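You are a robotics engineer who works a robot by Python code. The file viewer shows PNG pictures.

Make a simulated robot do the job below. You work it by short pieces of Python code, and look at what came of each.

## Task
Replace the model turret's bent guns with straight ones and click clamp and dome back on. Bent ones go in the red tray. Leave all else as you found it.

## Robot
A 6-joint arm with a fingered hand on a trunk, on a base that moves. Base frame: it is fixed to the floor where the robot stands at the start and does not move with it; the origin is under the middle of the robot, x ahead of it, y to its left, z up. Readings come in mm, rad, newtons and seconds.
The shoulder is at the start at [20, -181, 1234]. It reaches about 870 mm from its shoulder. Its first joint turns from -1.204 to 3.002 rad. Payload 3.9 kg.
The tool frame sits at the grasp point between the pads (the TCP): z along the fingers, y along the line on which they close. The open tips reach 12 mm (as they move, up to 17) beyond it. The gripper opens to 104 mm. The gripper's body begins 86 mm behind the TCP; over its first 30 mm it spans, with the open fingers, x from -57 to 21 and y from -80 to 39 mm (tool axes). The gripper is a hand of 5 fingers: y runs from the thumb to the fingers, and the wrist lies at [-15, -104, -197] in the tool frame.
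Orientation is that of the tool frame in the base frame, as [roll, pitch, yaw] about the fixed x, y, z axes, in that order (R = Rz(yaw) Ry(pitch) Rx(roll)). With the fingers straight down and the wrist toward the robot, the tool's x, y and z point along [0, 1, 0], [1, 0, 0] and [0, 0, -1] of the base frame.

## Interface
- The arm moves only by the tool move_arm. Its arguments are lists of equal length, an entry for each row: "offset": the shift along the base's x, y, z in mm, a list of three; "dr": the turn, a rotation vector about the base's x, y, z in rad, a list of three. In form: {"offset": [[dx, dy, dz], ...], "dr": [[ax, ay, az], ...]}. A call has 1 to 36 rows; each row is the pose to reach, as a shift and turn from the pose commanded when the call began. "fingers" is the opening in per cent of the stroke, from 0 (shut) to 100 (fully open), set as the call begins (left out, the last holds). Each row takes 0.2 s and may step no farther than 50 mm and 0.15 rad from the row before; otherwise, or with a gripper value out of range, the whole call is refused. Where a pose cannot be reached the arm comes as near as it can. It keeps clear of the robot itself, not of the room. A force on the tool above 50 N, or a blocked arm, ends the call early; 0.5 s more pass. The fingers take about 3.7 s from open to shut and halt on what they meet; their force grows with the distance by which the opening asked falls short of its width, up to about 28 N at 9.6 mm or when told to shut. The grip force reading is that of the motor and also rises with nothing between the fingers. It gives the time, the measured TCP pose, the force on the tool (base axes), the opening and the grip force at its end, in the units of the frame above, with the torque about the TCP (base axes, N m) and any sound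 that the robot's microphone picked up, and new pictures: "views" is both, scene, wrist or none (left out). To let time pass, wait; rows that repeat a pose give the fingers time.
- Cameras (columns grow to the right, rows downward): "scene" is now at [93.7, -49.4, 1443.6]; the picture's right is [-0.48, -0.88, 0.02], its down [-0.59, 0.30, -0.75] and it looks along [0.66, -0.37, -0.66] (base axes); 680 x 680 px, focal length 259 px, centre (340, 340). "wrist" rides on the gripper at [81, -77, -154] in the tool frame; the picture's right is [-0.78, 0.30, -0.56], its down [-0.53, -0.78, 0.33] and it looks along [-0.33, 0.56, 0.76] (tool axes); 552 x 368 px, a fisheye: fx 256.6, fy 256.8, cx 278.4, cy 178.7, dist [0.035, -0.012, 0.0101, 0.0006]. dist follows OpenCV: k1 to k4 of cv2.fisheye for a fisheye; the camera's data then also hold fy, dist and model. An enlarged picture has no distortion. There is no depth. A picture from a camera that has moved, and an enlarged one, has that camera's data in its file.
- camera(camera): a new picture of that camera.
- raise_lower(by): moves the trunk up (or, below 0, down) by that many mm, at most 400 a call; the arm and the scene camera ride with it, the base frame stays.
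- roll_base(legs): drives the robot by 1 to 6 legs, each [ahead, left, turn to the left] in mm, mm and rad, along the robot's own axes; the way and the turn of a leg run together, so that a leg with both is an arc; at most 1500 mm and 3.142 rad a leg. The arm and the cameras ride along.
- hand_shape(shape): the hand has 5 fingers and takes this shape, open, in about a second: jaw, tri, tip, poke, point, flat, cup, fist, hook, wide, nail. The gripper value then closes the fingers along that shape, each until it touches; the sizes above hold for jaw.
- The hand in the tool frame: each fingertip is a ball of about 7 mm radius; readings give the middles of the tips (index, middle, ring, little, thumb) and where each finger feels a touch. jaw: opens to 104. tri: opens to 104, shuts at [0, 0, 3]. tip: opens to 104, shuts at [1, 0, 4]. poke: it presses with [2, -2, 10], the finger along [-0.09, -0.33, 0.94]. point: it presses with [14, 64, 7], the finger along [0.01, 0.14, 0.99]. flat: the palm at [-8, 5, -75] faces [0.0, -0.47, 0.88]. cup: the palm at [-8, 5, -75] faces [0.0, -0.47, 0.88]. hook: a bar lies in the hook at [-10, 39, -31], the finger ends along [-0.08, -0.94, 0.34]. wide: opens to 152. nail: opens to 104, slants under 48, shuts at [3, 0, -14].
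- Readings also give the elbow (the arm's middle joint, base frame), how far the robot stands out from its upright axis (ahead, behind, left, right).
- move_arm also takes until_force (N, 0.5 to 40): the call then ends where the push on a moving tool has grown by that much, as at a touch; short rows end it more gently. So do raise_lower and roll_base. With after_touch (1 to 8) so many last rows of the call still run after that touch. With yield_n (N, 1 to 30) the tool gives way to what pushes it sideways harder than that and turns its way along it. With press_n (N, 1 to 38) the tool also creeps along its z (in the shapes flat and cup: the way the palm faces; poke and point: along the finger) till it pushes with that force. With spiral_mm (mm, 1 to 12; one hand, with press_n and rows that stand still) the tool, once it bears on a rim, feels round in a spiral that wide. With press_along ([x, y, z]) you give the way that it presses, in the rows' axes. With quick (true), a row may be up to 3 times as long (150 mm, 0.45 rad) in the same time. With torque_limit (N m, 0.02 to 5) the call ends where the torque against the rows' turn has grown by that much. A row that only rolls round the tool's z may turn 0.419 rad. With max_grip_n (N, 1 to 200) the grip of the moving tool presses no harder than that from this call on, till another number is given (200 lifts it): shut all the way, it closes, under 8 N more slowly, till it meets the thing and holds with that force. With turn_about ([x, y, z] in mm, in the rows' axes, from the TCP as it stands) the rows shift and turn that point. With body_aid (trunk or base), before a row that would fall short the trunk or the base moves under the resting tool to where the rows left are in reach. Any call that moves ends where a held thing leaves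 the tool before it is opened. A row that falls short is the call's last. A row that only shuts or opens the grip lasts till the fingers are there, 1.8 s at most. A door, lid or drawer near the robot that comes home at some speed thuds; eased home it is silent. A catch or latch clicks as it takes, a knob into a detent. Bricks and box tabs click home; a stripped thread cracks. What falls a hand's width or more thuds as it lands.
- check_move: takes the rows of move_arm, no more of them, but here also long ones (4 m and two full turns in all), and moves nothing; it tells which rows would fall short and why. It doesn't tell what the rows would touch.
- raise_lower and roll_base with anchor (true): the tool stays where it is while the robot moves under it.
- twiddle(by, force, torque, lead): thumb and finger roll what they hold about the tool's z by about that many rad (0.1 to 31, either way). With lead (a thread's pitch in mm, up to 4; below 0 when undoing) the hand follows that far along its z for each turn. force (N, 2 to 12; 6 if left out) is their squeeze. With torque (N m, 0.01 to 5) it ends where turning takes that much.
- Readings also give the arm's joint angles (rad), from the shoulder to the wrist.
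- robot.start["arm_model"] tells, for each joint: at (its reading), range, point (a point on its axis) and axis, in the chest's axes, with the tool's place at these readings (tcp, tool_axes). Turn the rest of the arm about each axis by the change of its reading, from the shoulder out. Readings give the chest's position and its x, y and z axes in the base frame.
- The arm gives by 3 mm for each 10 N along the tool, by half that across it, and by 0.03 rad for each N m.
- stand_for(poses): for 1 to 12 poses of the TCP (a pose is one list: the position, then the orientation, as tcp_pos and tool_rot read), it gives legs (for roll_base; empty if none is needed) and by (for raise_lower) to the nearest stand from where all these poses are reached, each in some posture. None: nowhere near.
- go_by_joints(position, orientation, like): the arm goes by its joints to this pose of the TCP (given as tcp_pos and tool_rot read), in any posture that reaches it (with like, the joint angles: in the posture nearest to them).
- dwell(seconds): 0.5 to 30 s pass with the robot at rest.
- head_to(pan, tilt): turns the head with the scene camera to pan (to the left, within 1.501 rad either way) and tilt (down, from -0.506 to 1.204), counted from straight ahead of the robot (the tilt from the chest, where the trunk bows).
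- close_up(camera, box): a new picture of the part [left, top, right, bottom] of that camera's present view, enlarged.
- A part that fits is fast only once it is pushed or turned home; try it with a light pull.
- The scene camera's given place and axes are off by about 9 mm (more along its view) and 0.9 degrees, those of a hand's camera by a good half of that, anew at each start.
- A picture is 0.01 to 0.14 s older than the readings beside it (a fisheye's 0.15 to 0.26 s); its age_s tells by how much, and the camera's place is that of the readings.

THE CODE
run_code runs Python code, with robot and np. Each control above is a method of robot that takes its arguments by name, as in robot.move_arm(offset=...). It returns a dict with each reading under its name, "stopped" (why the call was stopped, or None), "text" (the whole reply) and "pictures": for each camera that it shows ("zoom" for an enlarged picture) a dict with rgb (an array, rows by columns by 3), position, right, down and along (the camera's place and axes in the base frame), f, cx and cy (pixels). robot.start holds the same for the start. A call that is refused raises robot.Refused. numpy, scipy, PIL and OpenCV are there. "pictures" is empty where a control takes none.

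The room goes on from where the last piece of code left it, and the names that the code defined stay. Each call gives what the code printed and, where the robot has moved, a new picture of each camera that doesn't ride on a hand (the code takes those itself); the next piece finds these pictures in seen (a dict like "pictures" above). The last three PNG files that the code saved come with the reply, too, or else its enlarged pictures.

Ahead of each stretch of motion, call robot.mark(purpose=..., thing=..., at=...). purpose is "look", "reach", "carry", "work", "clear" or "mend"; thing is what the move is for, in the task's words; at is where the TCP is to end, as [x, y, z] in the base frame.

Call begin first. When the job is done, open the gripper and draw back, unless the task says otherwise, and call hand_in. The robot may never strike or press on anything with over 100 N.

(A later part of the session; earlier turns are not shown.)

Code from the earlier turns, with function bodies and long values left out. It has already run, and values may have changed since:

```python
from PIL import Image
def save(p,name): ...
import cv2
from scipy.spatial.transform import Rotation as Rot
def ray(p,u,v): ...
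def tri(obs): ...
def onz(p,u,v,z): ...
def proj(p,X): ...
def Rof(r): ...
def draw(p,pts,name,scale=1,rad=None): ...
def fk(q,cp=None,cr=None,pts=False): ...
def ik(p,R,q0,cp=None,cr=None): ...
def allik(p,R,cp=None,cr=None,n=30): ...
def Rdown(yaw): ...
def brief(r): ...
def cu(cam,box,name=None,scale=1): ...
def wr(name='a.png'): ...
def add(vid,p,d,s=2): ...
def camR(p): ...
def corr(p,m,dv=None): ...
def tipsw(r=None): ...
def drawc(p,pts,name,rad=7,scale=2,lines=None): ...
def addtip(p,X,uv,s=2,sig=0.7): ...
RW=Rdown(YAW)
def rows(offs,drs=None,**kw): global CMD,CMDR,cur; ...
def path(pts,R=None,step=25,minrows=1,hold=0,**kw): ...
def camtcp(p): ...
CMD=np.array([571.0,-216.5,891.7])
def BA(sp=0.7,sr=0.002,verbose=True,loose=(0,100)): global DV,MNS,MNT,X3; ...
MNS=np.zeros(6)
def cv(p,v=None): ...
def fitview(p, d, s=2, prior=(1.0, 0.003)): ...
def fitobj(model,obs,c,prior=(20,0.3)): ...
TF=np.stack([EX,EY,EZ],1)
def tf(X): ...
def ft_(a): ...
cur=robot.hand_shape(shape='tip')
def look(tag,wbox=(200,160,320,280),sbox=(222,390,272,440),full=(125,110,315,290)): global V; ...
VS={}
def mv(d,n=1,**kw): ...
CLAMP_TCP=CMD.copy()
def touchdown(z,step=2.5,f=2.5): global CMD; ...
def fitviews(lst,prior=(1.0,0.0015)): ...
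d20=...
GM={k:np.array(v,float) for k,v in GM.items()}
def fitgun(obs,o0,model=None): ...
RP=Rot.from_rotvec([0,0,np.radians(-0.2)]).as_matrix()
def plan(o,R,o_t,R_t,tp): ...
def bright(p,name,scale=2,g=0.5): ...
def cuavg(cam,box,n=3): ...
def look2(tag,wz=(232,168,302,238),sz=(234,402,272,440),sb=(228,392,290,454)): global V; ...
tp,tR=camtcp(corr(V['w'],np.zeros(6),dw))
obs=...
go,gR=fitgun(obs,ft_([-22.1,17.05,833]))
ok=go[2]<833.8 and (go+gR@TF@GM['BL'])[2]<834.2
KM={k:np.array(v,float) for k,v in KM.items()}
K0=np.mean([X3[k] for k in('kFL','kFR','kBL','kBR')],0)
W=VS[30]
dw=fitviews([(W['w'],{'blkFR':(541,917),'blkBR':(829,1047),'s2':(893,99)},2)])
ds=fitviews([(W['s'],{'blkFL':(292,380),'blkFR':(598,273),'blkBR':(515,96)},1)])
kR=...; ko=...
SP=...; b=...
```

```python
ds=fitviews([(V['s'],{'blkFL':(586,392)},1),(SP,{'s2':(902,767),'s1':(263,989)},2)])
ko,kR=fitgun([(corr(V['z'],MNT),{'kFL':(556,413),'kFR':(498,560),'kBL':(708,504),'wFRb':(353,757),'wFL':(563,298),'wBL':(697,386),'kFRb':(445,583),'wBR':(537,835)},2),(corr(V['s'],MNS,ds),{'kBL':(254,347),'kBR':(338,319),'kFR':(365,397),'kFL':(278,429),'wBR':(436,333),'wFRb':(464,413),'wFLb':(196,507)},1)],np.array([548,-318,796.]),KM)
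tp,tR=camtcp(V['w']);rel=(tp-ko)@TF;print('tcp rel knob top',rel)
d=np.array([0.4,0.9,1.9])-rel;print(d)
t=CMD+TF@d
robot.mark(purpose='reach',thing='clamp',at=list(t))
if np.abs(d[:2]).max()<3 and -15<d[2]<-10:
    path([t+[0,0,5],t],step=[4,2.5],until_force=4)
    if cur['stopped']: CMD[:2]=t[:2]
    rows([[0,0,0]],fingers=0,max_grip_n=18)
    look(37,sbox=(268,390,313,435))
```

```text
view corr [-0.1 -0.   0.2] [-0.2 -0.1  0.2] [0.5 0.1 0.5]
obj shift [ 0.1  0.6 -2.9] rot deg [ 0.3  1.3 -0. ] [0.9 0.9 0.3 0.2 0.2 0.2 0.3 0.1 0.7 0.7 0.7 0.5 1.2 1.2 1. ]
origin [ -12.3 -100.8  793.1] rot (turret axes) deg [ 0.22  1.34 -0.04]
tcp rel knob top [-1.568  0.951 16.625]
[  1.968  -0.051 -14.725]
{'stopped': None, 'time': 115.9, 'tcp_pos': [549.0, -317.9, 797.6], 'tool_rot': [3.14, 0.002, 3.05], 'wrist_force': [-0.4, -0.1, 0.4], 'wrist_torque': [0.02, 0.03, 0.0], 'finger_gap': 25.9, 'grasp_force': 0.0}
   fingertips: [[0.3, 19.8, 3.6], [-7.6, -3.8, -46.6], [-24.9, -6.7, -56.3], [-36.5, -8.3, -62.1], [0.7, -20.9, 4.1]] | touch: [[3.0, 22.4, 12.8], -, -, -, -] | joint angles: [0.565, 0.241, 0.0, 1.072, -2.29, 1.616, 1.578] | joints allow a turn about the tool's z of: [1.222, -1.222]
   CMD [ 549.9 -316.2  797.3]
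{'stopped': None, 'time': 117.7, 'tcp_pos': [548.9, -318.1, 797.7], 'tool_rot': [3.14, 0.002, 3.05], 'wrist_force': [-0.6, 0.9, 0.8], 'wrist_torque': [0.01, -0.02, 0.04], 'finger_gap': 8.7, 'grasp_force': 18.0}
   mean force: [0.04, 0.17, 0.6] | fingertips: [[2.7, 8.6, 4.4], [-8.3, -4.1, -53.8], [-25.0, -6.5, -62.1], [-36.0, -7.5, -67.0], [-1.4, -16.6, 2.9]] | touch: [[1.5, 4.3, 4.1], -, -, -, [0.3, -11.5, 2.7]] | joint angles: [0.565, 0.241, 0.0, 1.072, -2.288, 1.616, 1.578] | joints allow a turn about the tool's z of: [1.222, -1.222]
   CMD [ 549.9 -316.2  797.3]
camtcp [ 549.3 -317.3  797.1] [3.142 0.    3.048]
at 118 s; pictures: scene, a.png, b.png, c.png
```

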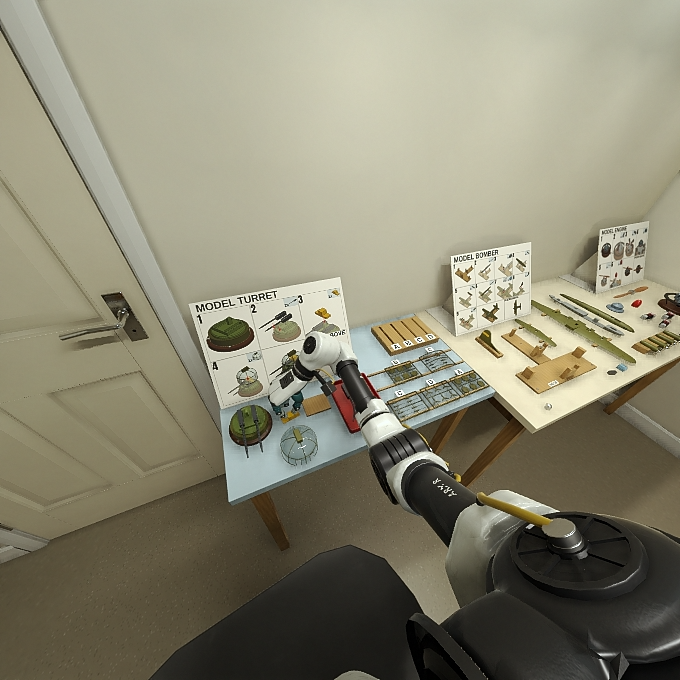

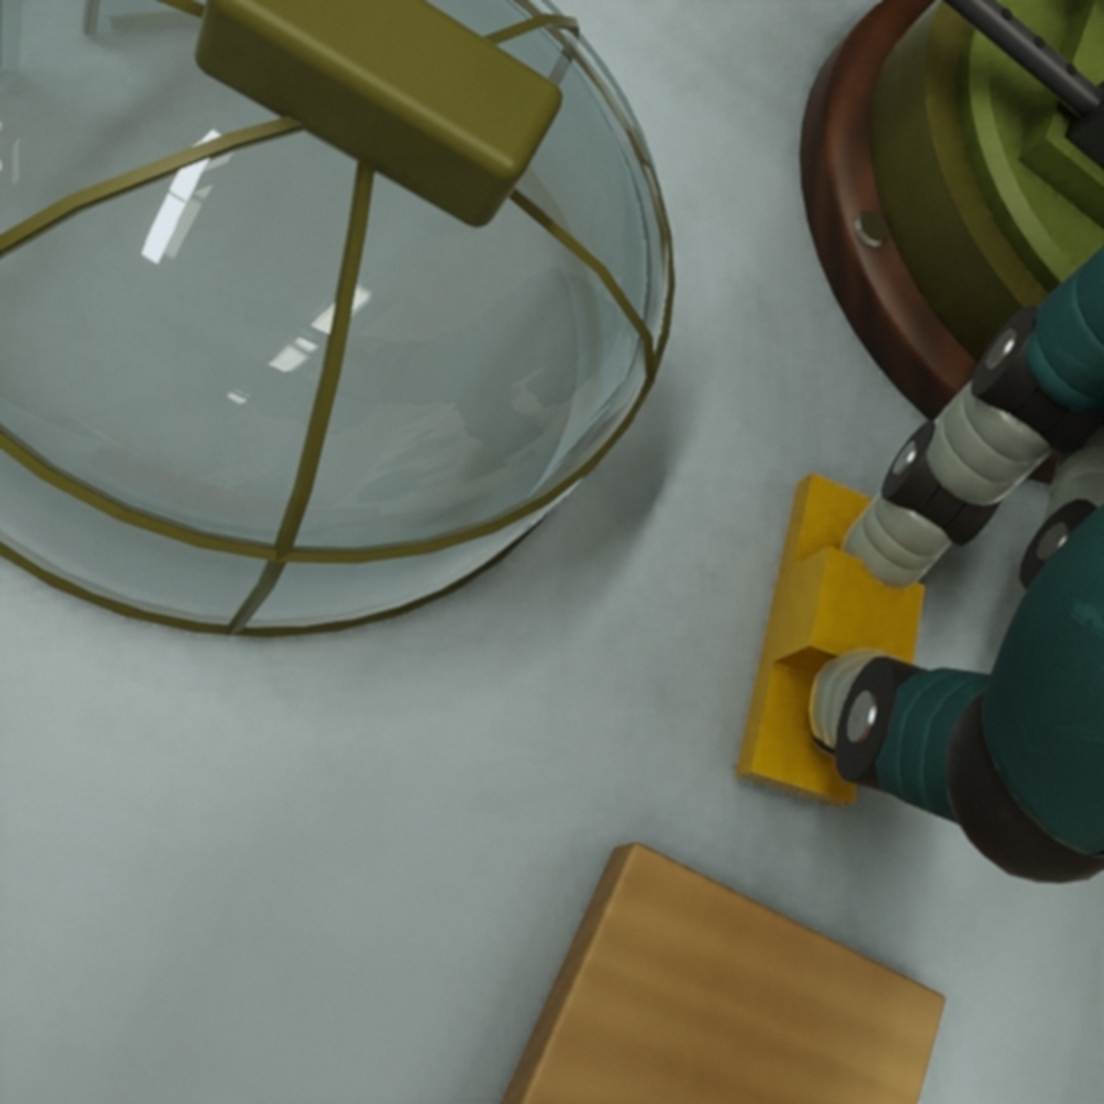

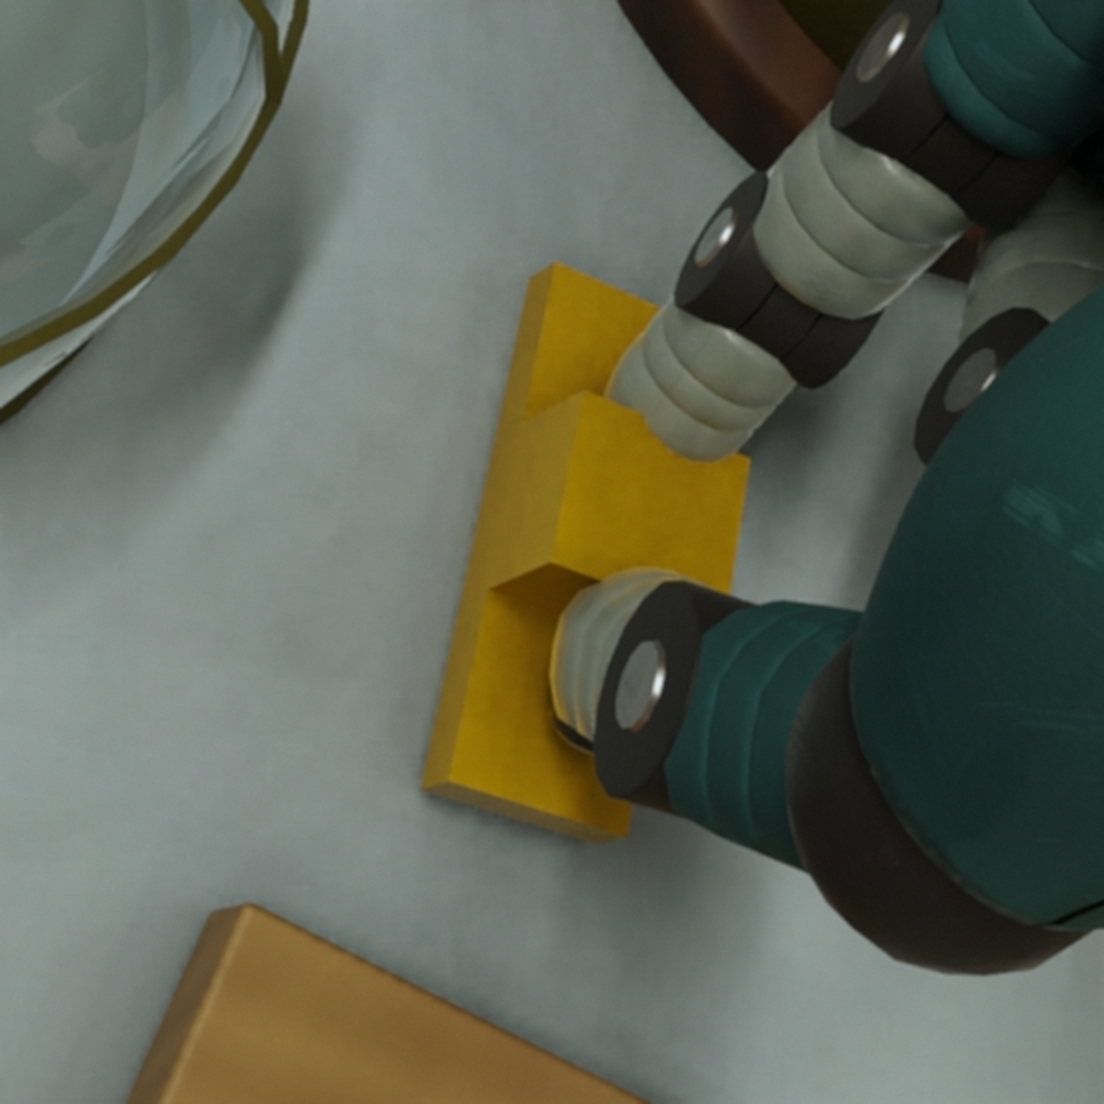

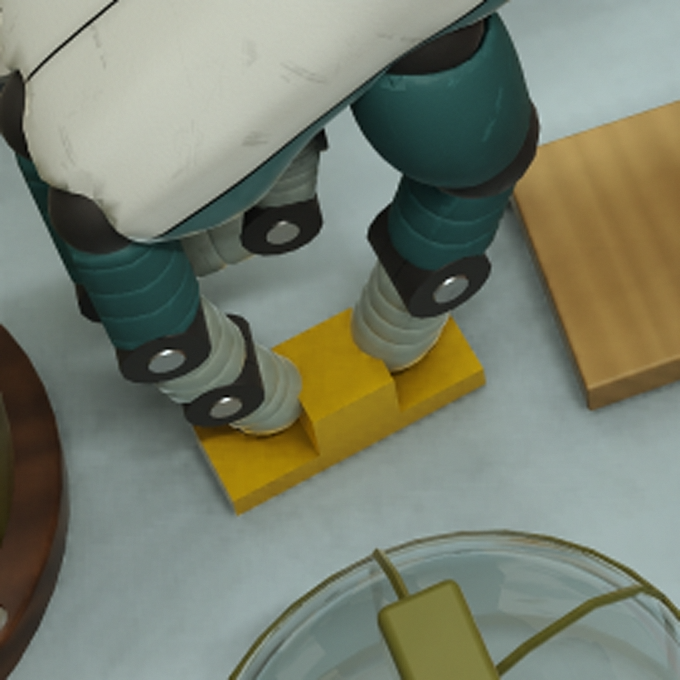

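```python
robot.mark(purpose='carry',thing='clamp',at=list(CLAMP_TCP+[0,2,0]))
b=CMD.copy()
path([b+[0,0,8],b+[0,0,40],b+[6,22,68],[570,-245,872],[576,-222,870]],step=[4,14,18,22,12],max_grip_n=12,hold=2)
def look3(tag,wz=(200,160,320,280),sz=(226,394,272,440)):
    global V
    V={'r':cur,'cmd':CMD.copy()};VS[tag]=V
    V['zz']=cuavg('wrist',wz,2);V['ss']=cuavg('scene',sz,2);V['w']=V['zz']
    for k,n in(('zz','a.png'),('ss','b.png')):
        a=cv2.resize(V[k]['rgb'],None,fx=2,fy=2,interpolation=cv2.INTER_CUBIC).astype(float)/255
        Image.fromarray((np.clip(a*1.15,0,1)**0.8*255).astype(np.uint8)).save(n)
look3(38)
```

```text
{'stopped': None, 'time': 120.8, 'tcp_pos': [576.0, -222.5, 870.5], 'tool_rot': [3.141, 0.002, 3.05], 'wrist_force': [-0.2, -0.3, -0.6], 'wrist_torque': [-0.02, -0.01, 0.01], 'finger_gap': 8.1, 'grasp_force': 12.0}
   mean force: [0.39, 0.35, -0.14] | fingertips: [[1.6, 7.9, 4.1], [-7.6, -1.6, -57.9], [-25.0, -4.4, -66.1], [-37.1, -6.8, -70.1], [1.4, -17.1, 3.1]] | touch: [[1.2, 3.8, 3.9], -, -, -, [1.2, -12.3, 3.4]] | joint angles: [0.689, 0.052, 0.0, 1.141, -2.449, 1.707, 1.761] | joints allow a turn about the tool's z of: [0.873, -1.047]
   CMD [ 576. -222.  870.]
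at 121 s; pictures: scene, a.png, b.png
```

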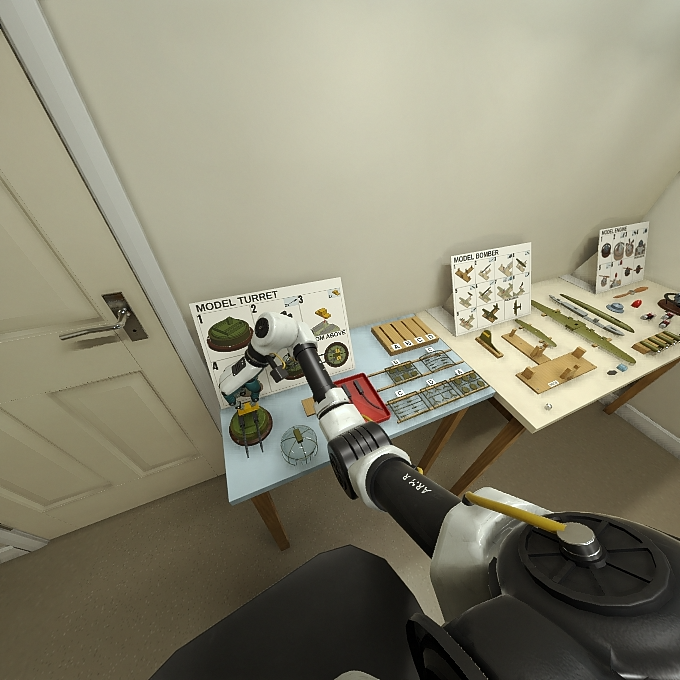

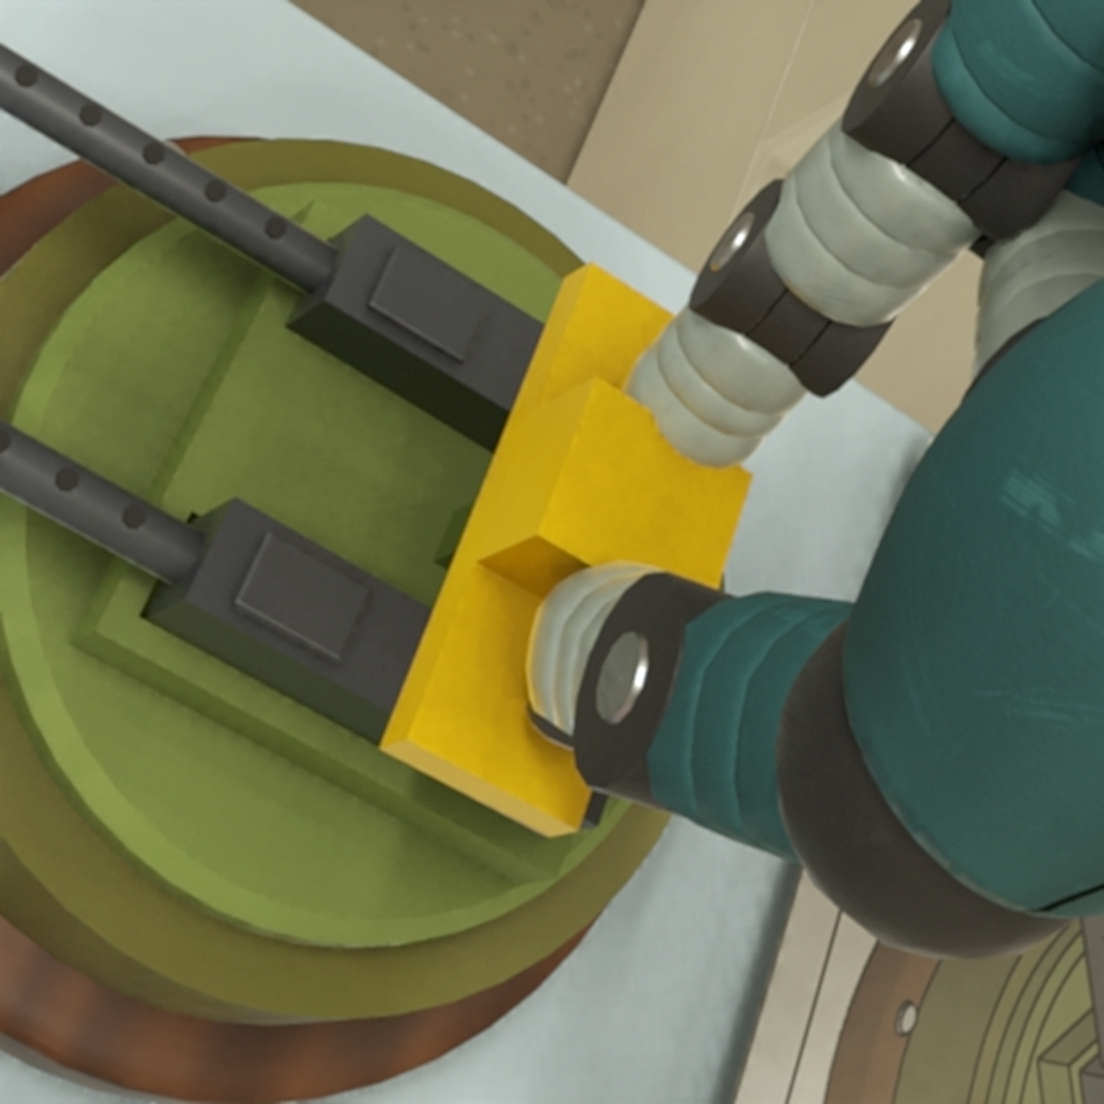

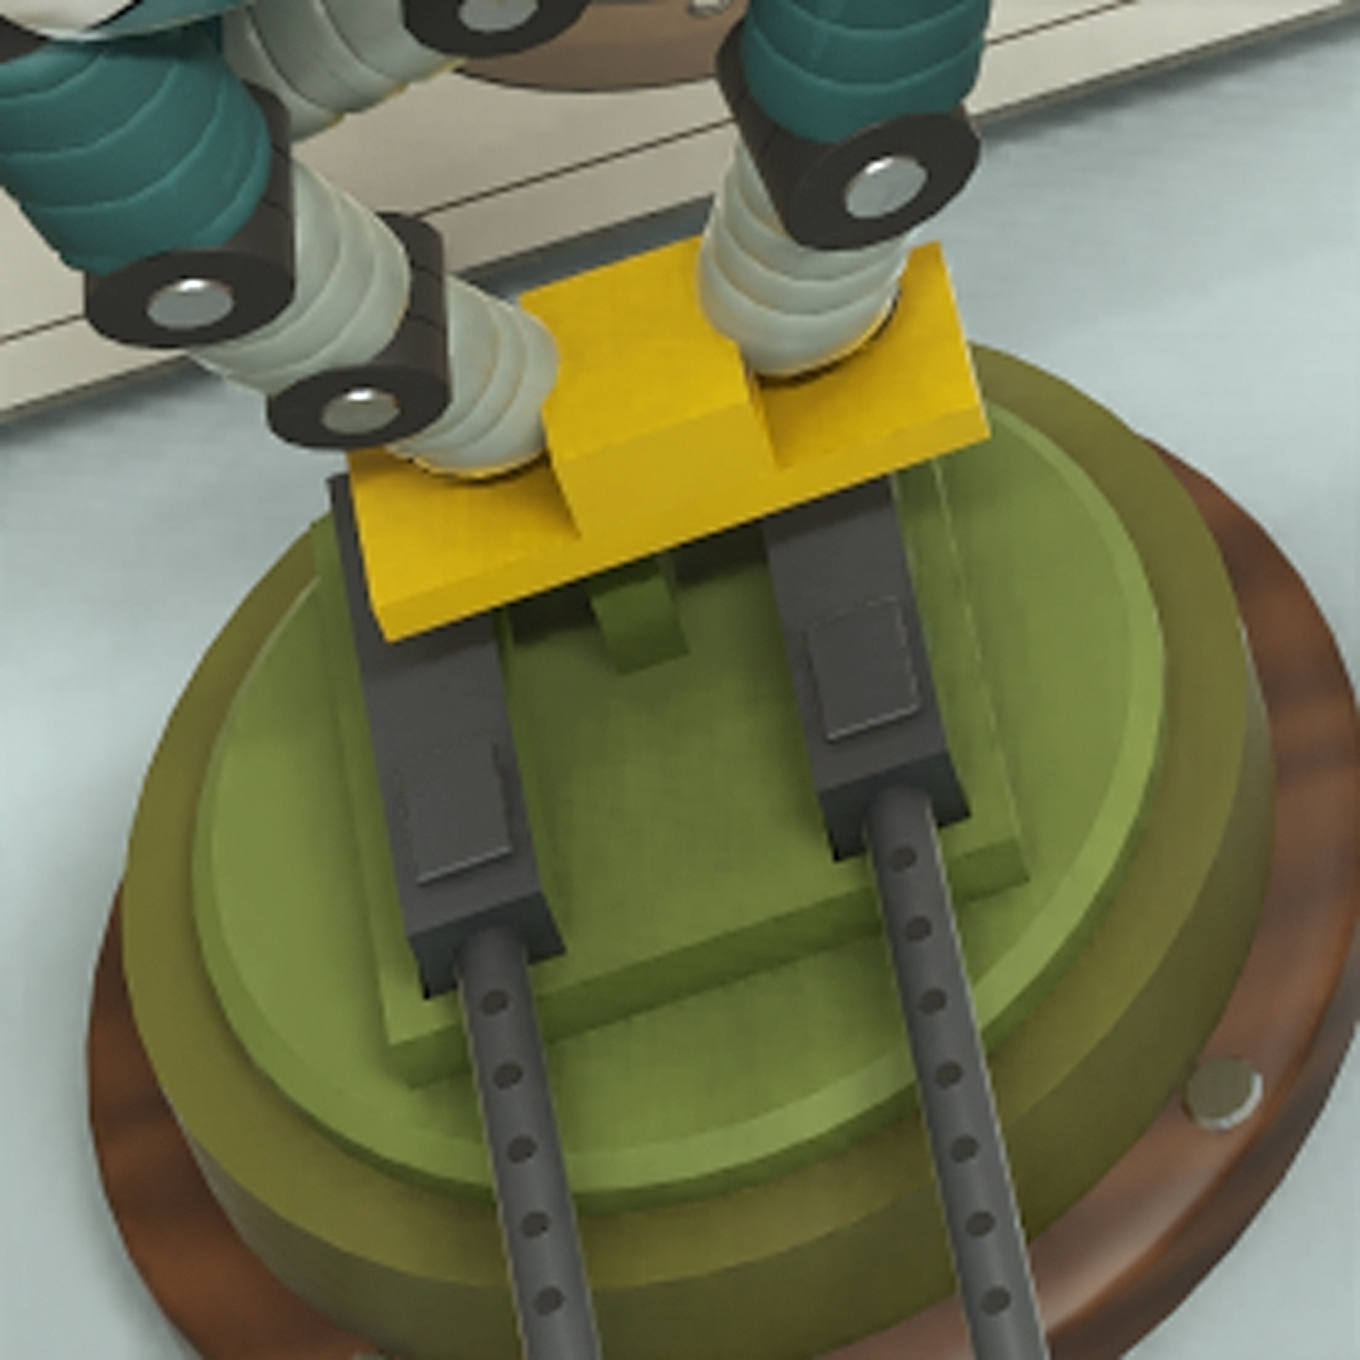

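```python
dw=fitviews([(V['zz'],{'qLFR':(286,324),'qRFL':(191,511),'qRFR':(140,616),'pFR':(97,633),'pFRb':(69,644)},2)])
SREF={'qLFR':(567,951),'qRFL':(835,862),'qRFR':(971,815),'qLFL':(426,1000),'pFL':(390,1044),'s2':(1224,1093),'pFRb':(1029,878)}
ds=fitviews([(V['ss'],SREF,2)])
tp,tR=camtcp(corr(V['w'],np.zeros(6),dw));print(tf(tp),tf(CMD))
qw=corr(V['zz'],MNT,dw);qs=corr(V['ss'],MNS,ds)
ko,kR=fitgun([(qw,{'kFL':(596,376),'kFR':(536,534),'kBL':(753,477),'wFRb':(379,748),'wFL':(590,261),'kFRb':(477,563),'wFR':(409,740),'wBRb':(554,837)},2),(qs,{'kBL':(519,296),'kFR':(751,400),'kFL':(556,458),'wBR':(938,240),'wFRb':(990,434),'wFLb':(388,643),'wFL':(374,609),'kFRb':(778,471)},2)],K0+[0,0,19],KM)
for n,a,b in [('hl10',(275,228),(495,1001)),('hr10',(134,516),(902,857)),('hl9',(215,191),(508,1075)),('hr9',(67,479),(918,928)),('LFL',(367,212),(410,936)),('RFL',(237,497),(818,796))]:
    X,e=tri([(qw,a[0]/2,a[1]/2),(qs,b[0]/2,b[1]/2)]);print(n,tf(X),e);X3[n]=X
# post height from the earlier empty picture
q=corr(VS[20]['z'],MNT,fitviews([(VS[20]['z'],{k:v for k,v in d20.items() if k[0] in 'qps'},2)]))
o,dd=ray(q,803/2,458/2);P=X3['oFR'];t=((P-o)[:2]@dd[:2])/(dd[:2]@dd[:2]);print('post shoulder',tf(o+t*dd))
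```

```text
view corr [ 0.   1.  -0.2] [ 0.3 -0.  -0. ] [0.4 0.3 0.2 1.  0.4]
view corr [-0. -0.  0.] [-0.  0. -0.] [0.2 0.2 0.4 0.3 0.2 0.5 0.4]
[  5.7  -3.3 869.8] [  6.7  -3.2 870. ]
obj shift [-5.6 -6.4 -0.7] rot deg [-0.7 -0.3  0.7] [0.1 0.3 0.5 0.3 0.2 0.1 0.1 0.2 0.1 0.1 0.5 0.1 0.3 0.1 0.1 0.1]
origin [  3.   -7.1 867.9] rot (turret axes) deg [-0.71 -0.33  0.73]
hl10 [-29.4  16.6 830.5] [0.1, 0.1]
hr10 [-29.  -17.  830.8] [0.1, 0.1]
hl9 [-36.5  16.6 830.3] [0.1, 0.1]
hr9 [-36.1 -17.  830.7] [0.1, 0.1]
LFL [-22.4  22.  833.4] [0.1, 0.1]
RFL [-21.6 -11.4 832.7] [0.1, 0.1]
view corr [-0.9  2.4  2.6] [0.8 0.2 0.6] [0.6 0.6 0.4 0.9]
post shoulder [  3.   -3.2 840.7]
at 121 s; pictures: none, as the robot has not moved
```

```python
pt,Rt=plan(ko,kR,ft_([7.9,-0.15,860.3]),RP,tp);print(tf(pt))
path([pt+[0,0,3],pt],R=Rt,step=[4,1.5],hold=2)
look3(39)
```

```text
[ 11.7   3.7 862.4]
{'stopped': None, 'time': 122.3, 'tcp_pos': [581.0, -215.3, 862.7], 'tool_rot': [3.127, -0.01, 3.031], 'wrist_force': [0.0, 0.0, -0.3], 'wrist_torque': [0.0, 0.0, 0.02], 'finger_gap': 8.1, 'grasp_force': 12.1}
   mean force: [-0.14, 0.21, 0.12] | fingertips: [[1.6, 7.9, 4.1], [-7.6, -1.6, -57.9], [-25.0, -4.4, -66.1], [-37.1, -6.8, -70.1], [1.4, -17.1, 3.1]] | touch: [[1.0, 3.9, 4.1], -, -, -, [0.2, -12.3, 2.7]] | joint angles: [0.7, 0.044, 0.0, 1.089, -2.447, 1.667, 1.758] | joints allow a turn about the tool's z of: [0.873, -0.873]
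   CMD [ 581.6 -215.6  862.4]
at 122 s; pictures: scene, a.png, b.png
```

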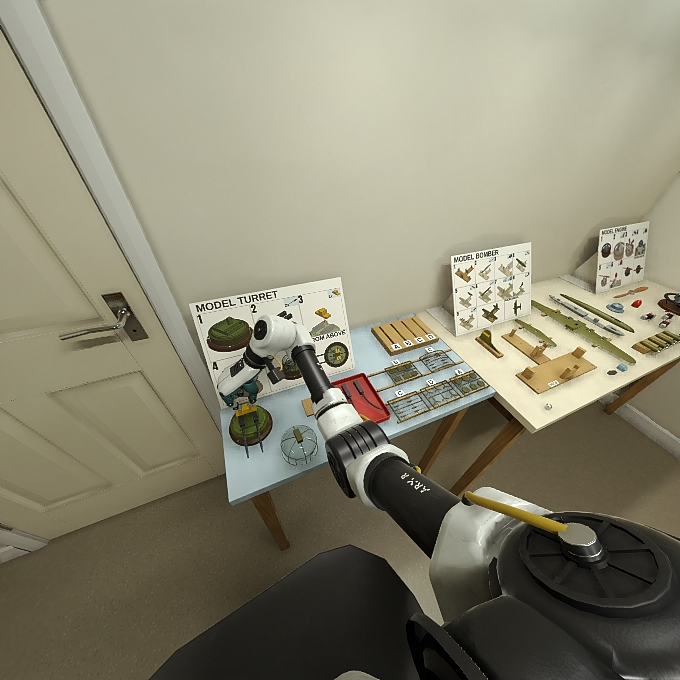

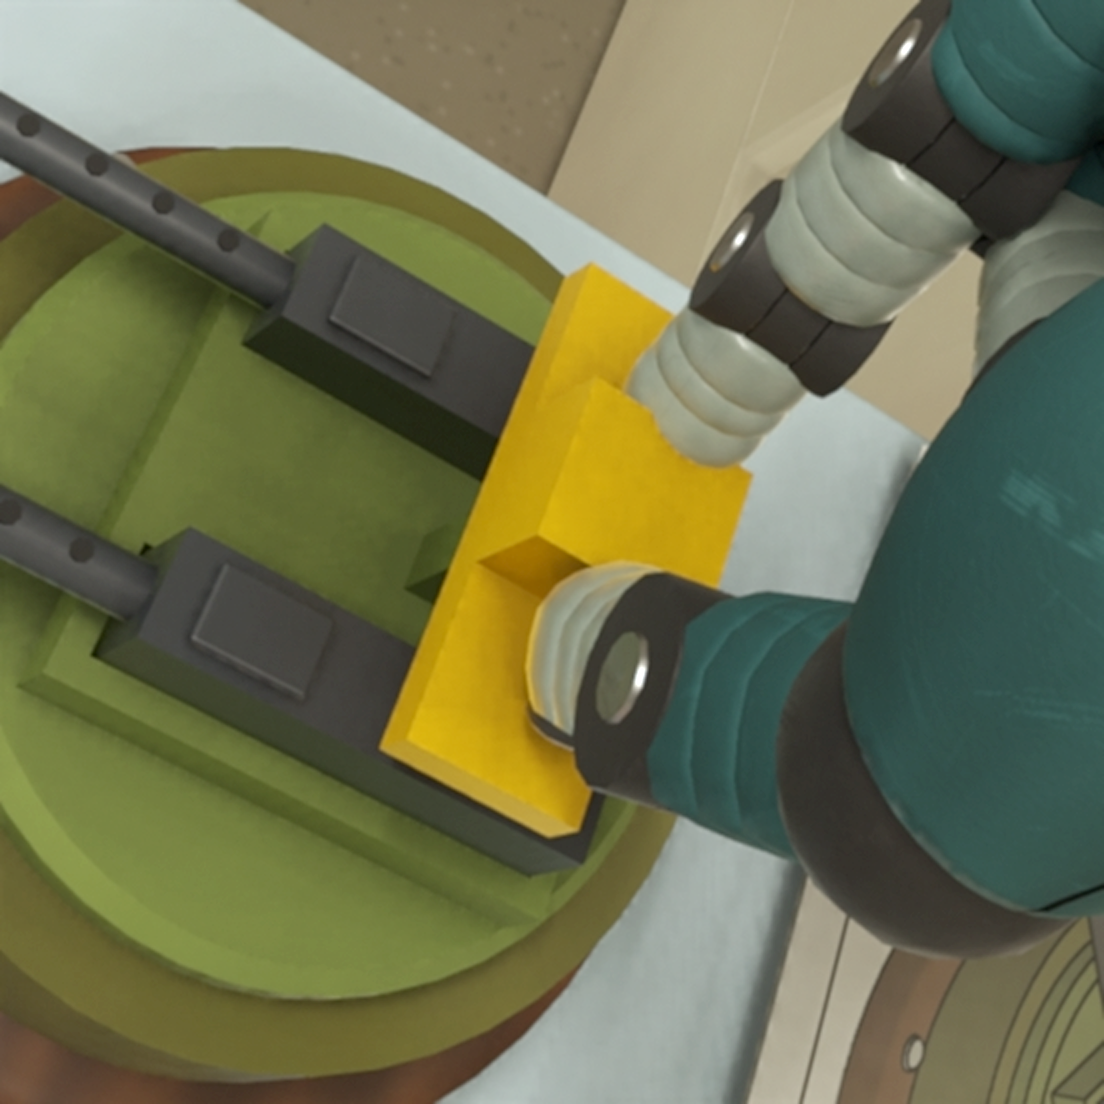

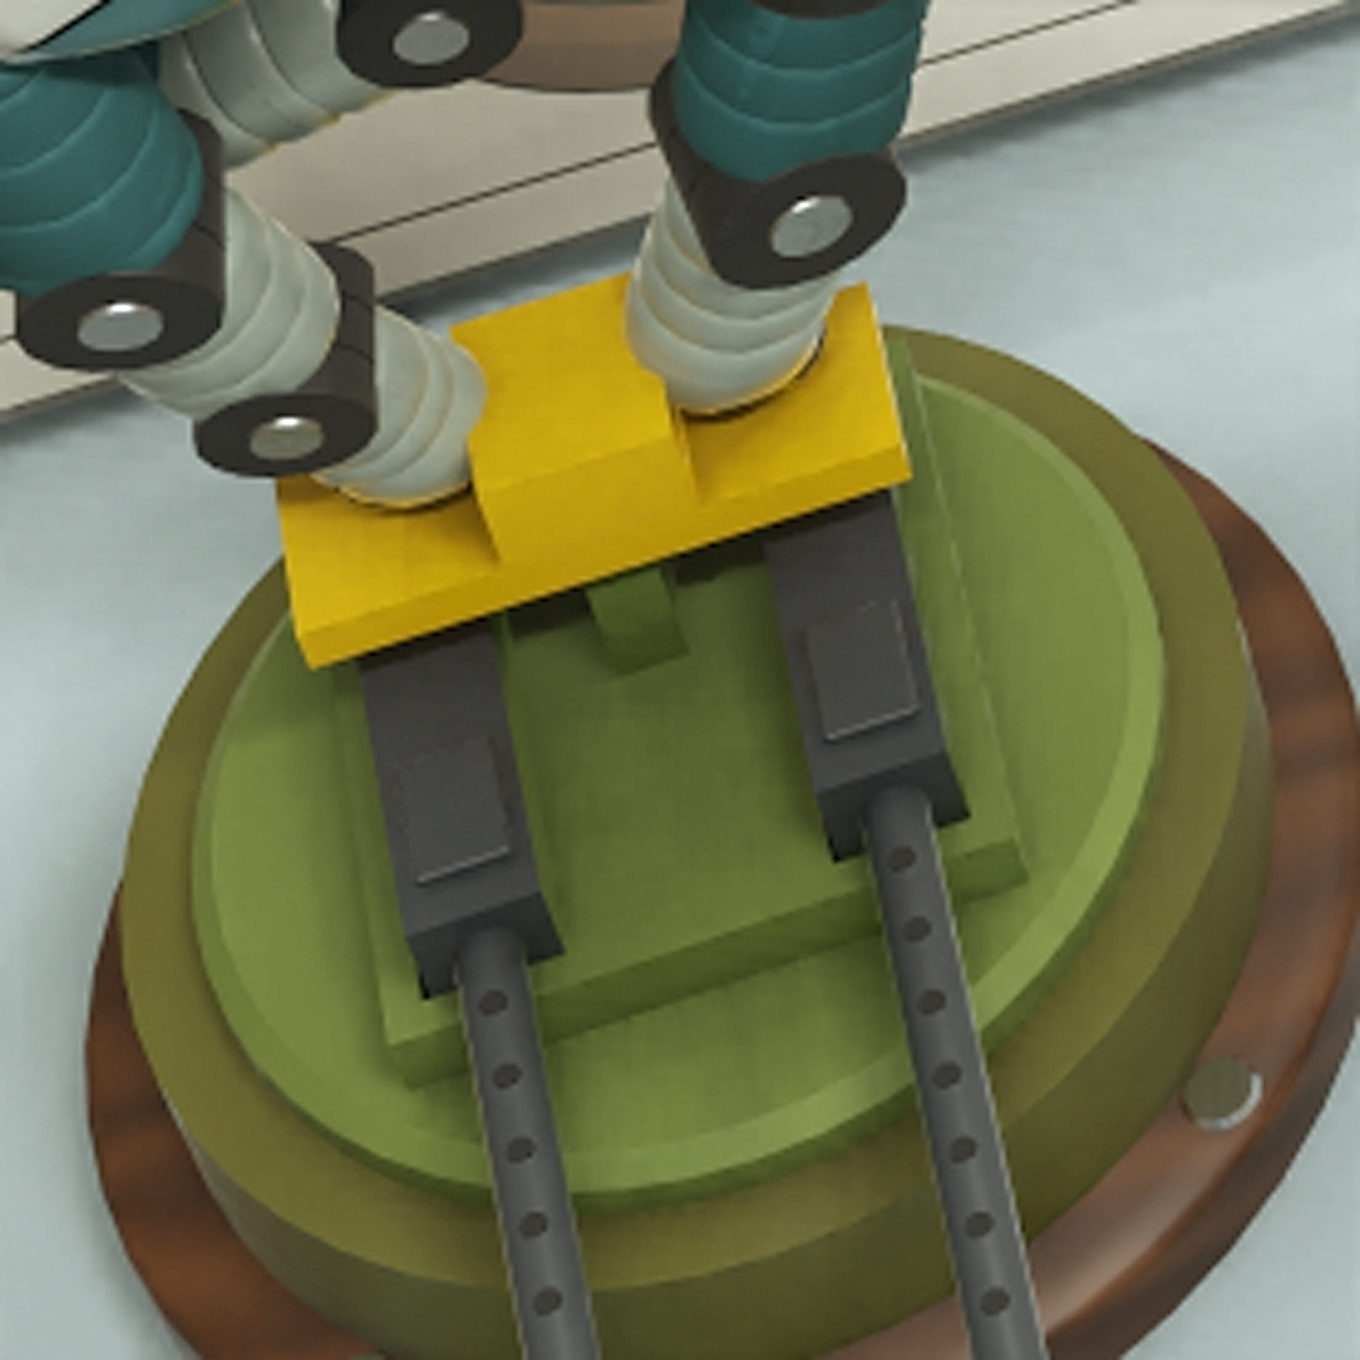

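```python
dw=fitviews([(V['zz'],{'qLFR':(241,342),'qRFL':(146,542),'qRFR':(90,655),'pFR':(45,674),'pFRb':(17,685),'hl10':(228,240),'hr10':(81,549),'LFL':(325,223),'RFL':(191,526)},2)])
ds=fitviews([(V['ss'],{k:(v[0]-1,v[1]+0.5) for k,v in SREF.items()},2)])
tp,tR=camtcp(corr(V['w'],np.zeros(6),dw));print(tf(tp),tf(CMD))
qw=corr(V['zz'],MNT,dw);qs=corr(V['ss'],MNS,ds)
ko,kR=fitgun([(qw,{'kFL':(596,376),'kFR':(536,534),'kBL':(753,477),'wFRb':(379,749),'wFL':(590,261),'kFRb':(477,563),'wFR':(409,740),'wBRb':(554,838)},2),(qs,{'kBL':(449,327),'kFR':(673,437),'kFL':(476,489),'wBR':(866,282),'wFRb':(911,477),'wFLb':(311,669),'wFL':(298,635),'kFRb':(699,505)},2)],K0+[0,0,11],KM)
bot=ko+kR@np.array([0,0,-16.2]);e=(ft_([7.9,-0.15,0])-bot)[:2];print(tf(bot),e)
if np.abs(e).max()<1.3:
    t=CMD+np.r_[e*0.7,849.6-ko[2]-0.5]
    robot.mark(purpose='work',thing='clamp',at=list(t))
    path([CMD+np.r_[e*0.7,-1.2],t],step=1.5,until_force=5)
    if cur['stopped']: CMD[:2]=t[:2]
    look3(40)
```

```text
view corr [-0.1  0.7 -0.4] [ 0.1 -0.   0.3] [0.6 1.  0.5 1.  0.8 0.4 0.9 1.  0.8]
view corr [-0.1 -0.1 -0. ] [-0.1  0.1 -0.1] [0.2 0.3 0.4 0.3 0.2 0.5 0.4]
[ 10.9   3.3 862. ] [ 11.7   3.7 862.4]
obj shift [ 0.4 -0.1 -1.1] rot deg [ 0.   0.1 -0.4] [0.1 0.3 0.4 0.2 0.2 0.1 0.1 0.3 0.1 0.2 0.5 0.1 0.1 0.  0.1 0.3]
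origin [  8.3  -0.2 859.6] rot (turret axes) deg [-0.01  0.11 -0.42]
[  8.3  -0.2 843.4] [-0.386  0.115]
{'stopped': None, 'time': 124.2, 'tcp_pos': [581.6, -216.2, 852.9], 'tool_rot': [3.127, -0.01, 3.031], 'wrist_force': [-0.5, 0.2, 1.8], 'wrist_torque': [-0.01, 0.04, -0.03], 'finger_gap': 8.2, 'grasp_force': 11.6}
   fingertips: [[1.6, 7.9, 4.1], [-7.6, -1.6, -57.9], [-25.0, -4.4, -66.1], [-37.1, -6.8, -70.1], [-0.1, -16.8, 2.8]] | touch: [[0.5, 4.0, 3.6], -, -, -, [0.4, -12.3, 2.9]] | joint angles: [0.693, 0.042, 0.0, 1.068, -2.449, 1.646, 1.742] | joints allow a turn about the tool's z of: [0.873, -0.873]
   CMD [ 581.3 -215.5  852. ]
at 124 s; pictures: scene, a.png, b.png
```

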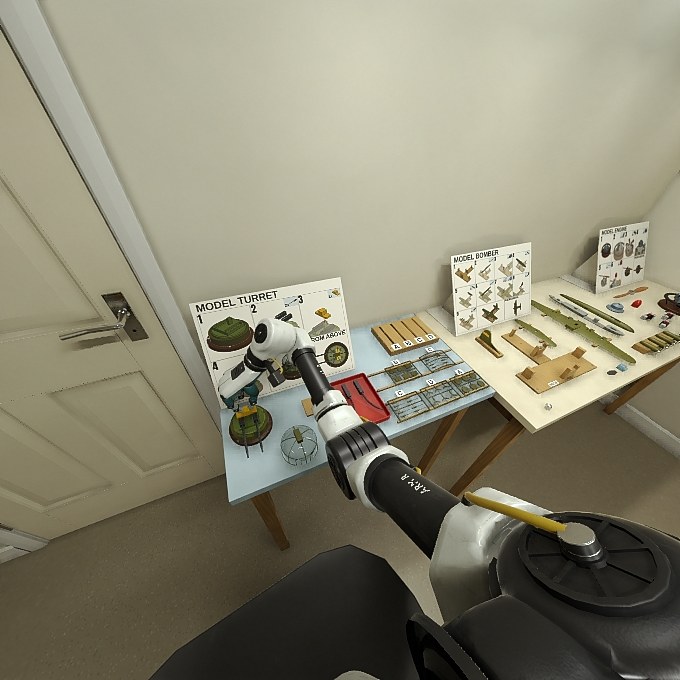

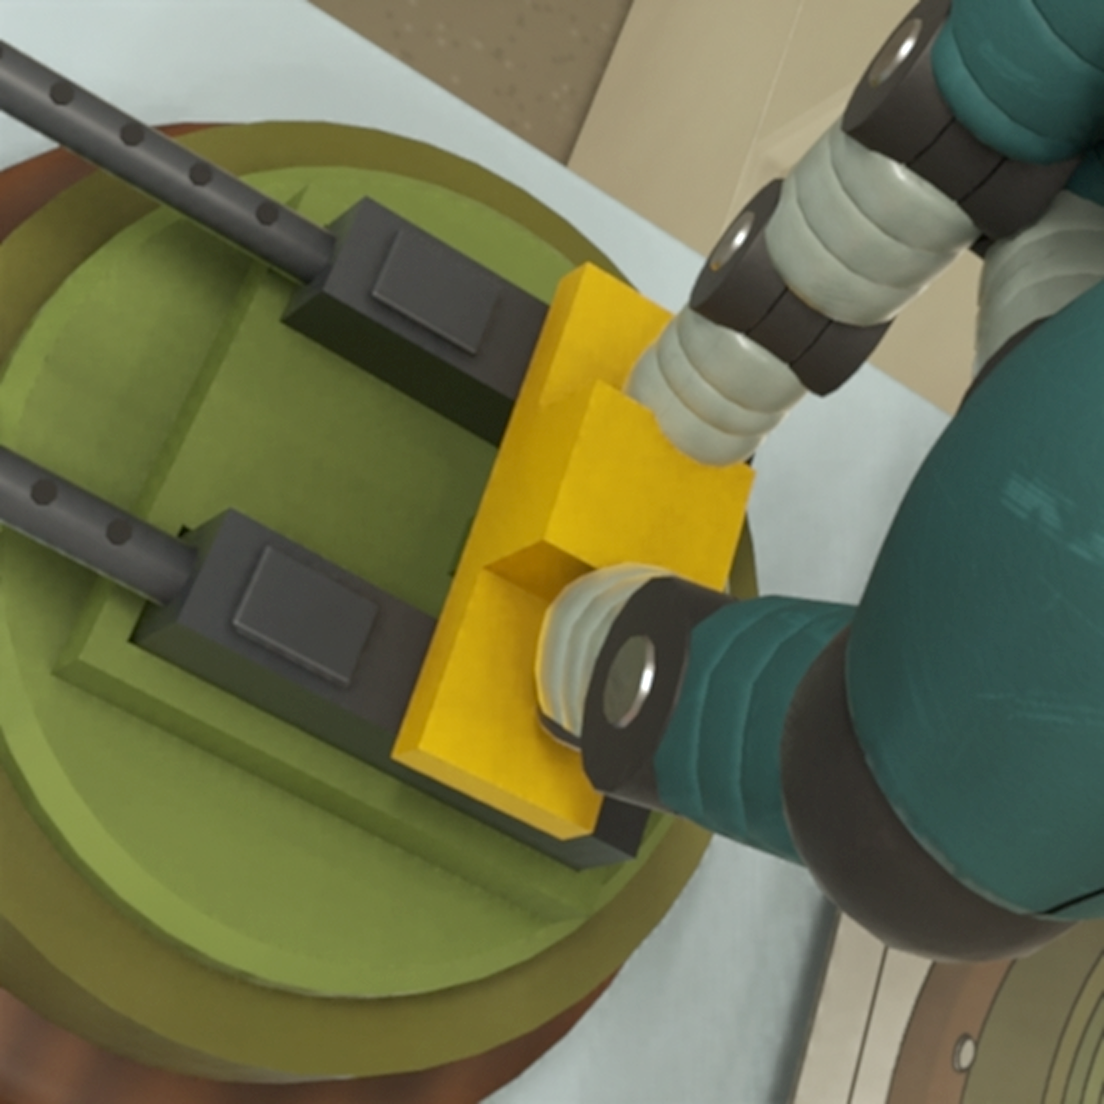

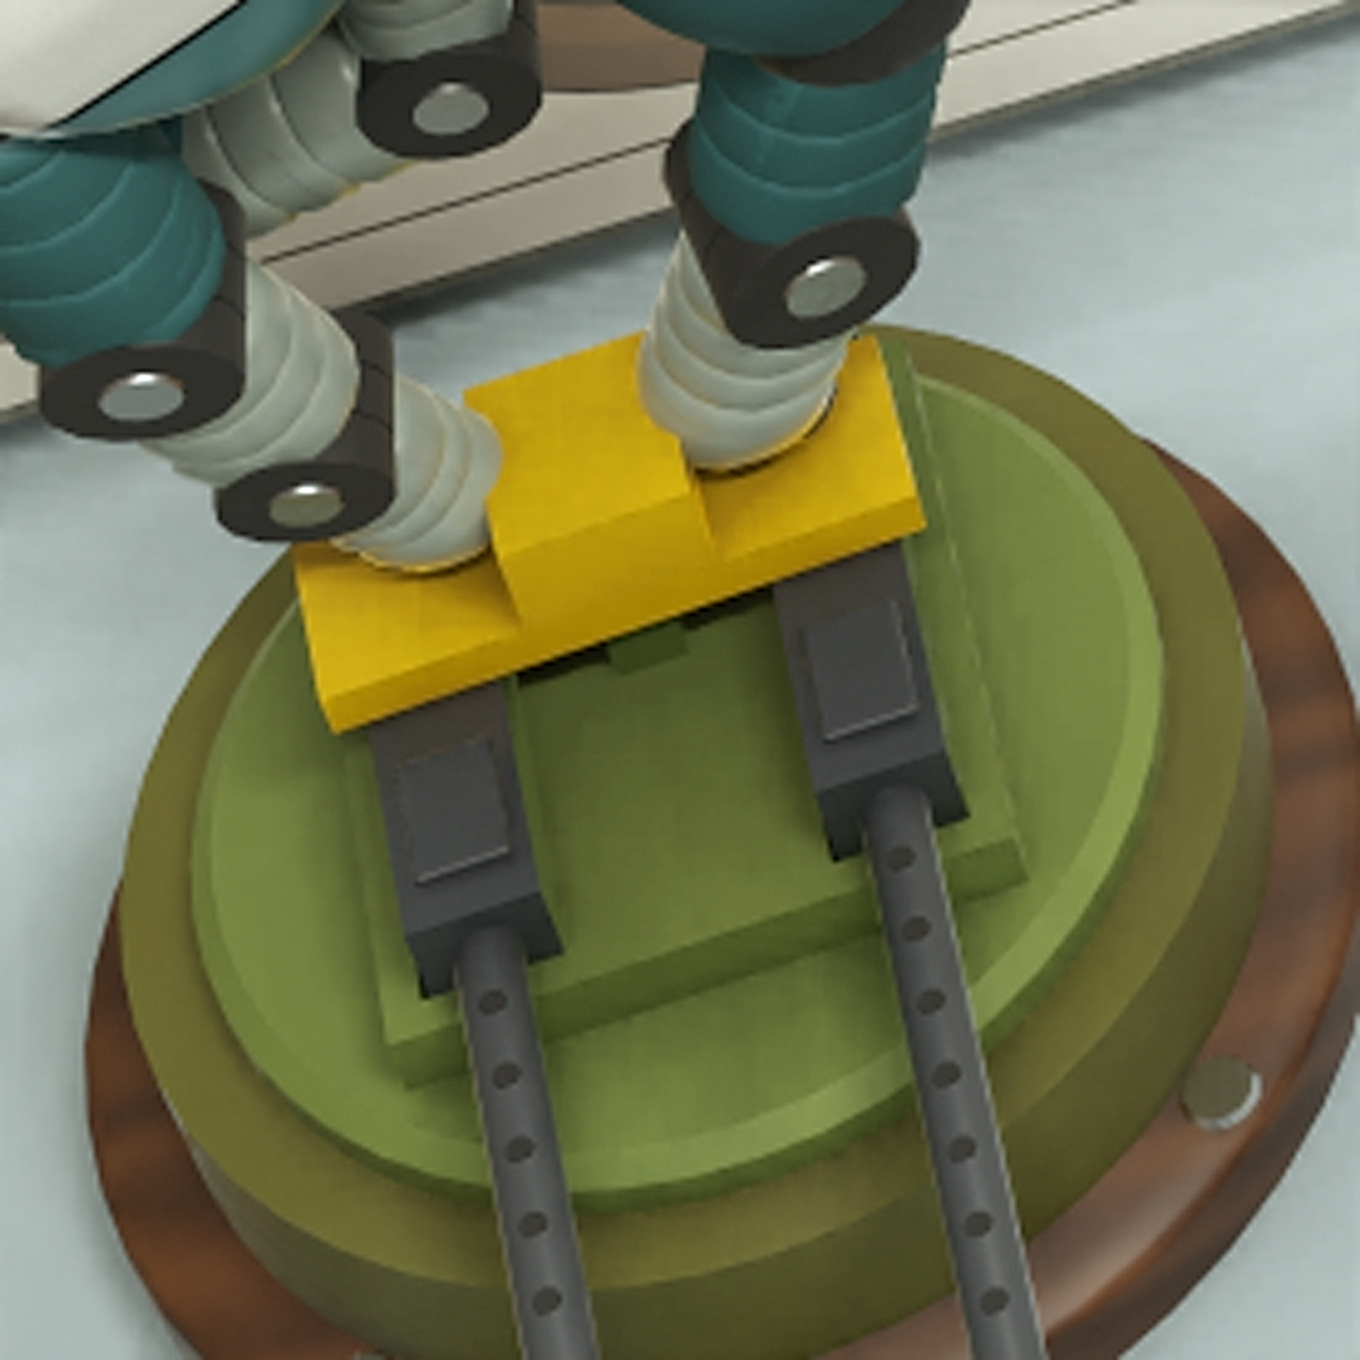

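```python
KZ=CMD.copy()
robot.mark(purpose='work',thing='clamp',at=list(KZ-[0,0,1.5]))
path([KZ-[0,0,4.5]],step=0.9,hold=1)
look3(41)
```

```text
{'stopped': None, 'time': 125.7, 'tcp_pos': [581.0, -215.4, 851.8], 'tool_rot': [3.127, -0.008, 3.031], 'wrist_force': [-1.3, -0.9, 9.2], 'wrist_torque': [-0.02, 0.03, -0.02], 'finger_gap': 8.4, 'grasp_force': 12.2}
   fingertips: [[1.6, 7.9, 4.1], [-7.6, -1.6, -57.9], [-25.0, -4.4, -66.1], [-37.1, -6.8, -70.1], [-0.1, -16.8, 2.8]] | touch: [[1.7, 5.8, 6.0], -, -, -, [1.4, -12.9, 3.5]] | joint angles: [0.693, 0.044, 0.0, 1.061, -2.447, 1.639, 1.737] | joints allow a turn about the tool's z of: [0.873, -0.873] | heard: snap
   CMD [ 581.3 -215.5  847.5]
at 126 s; pictures: scene, a.png, b.png
```

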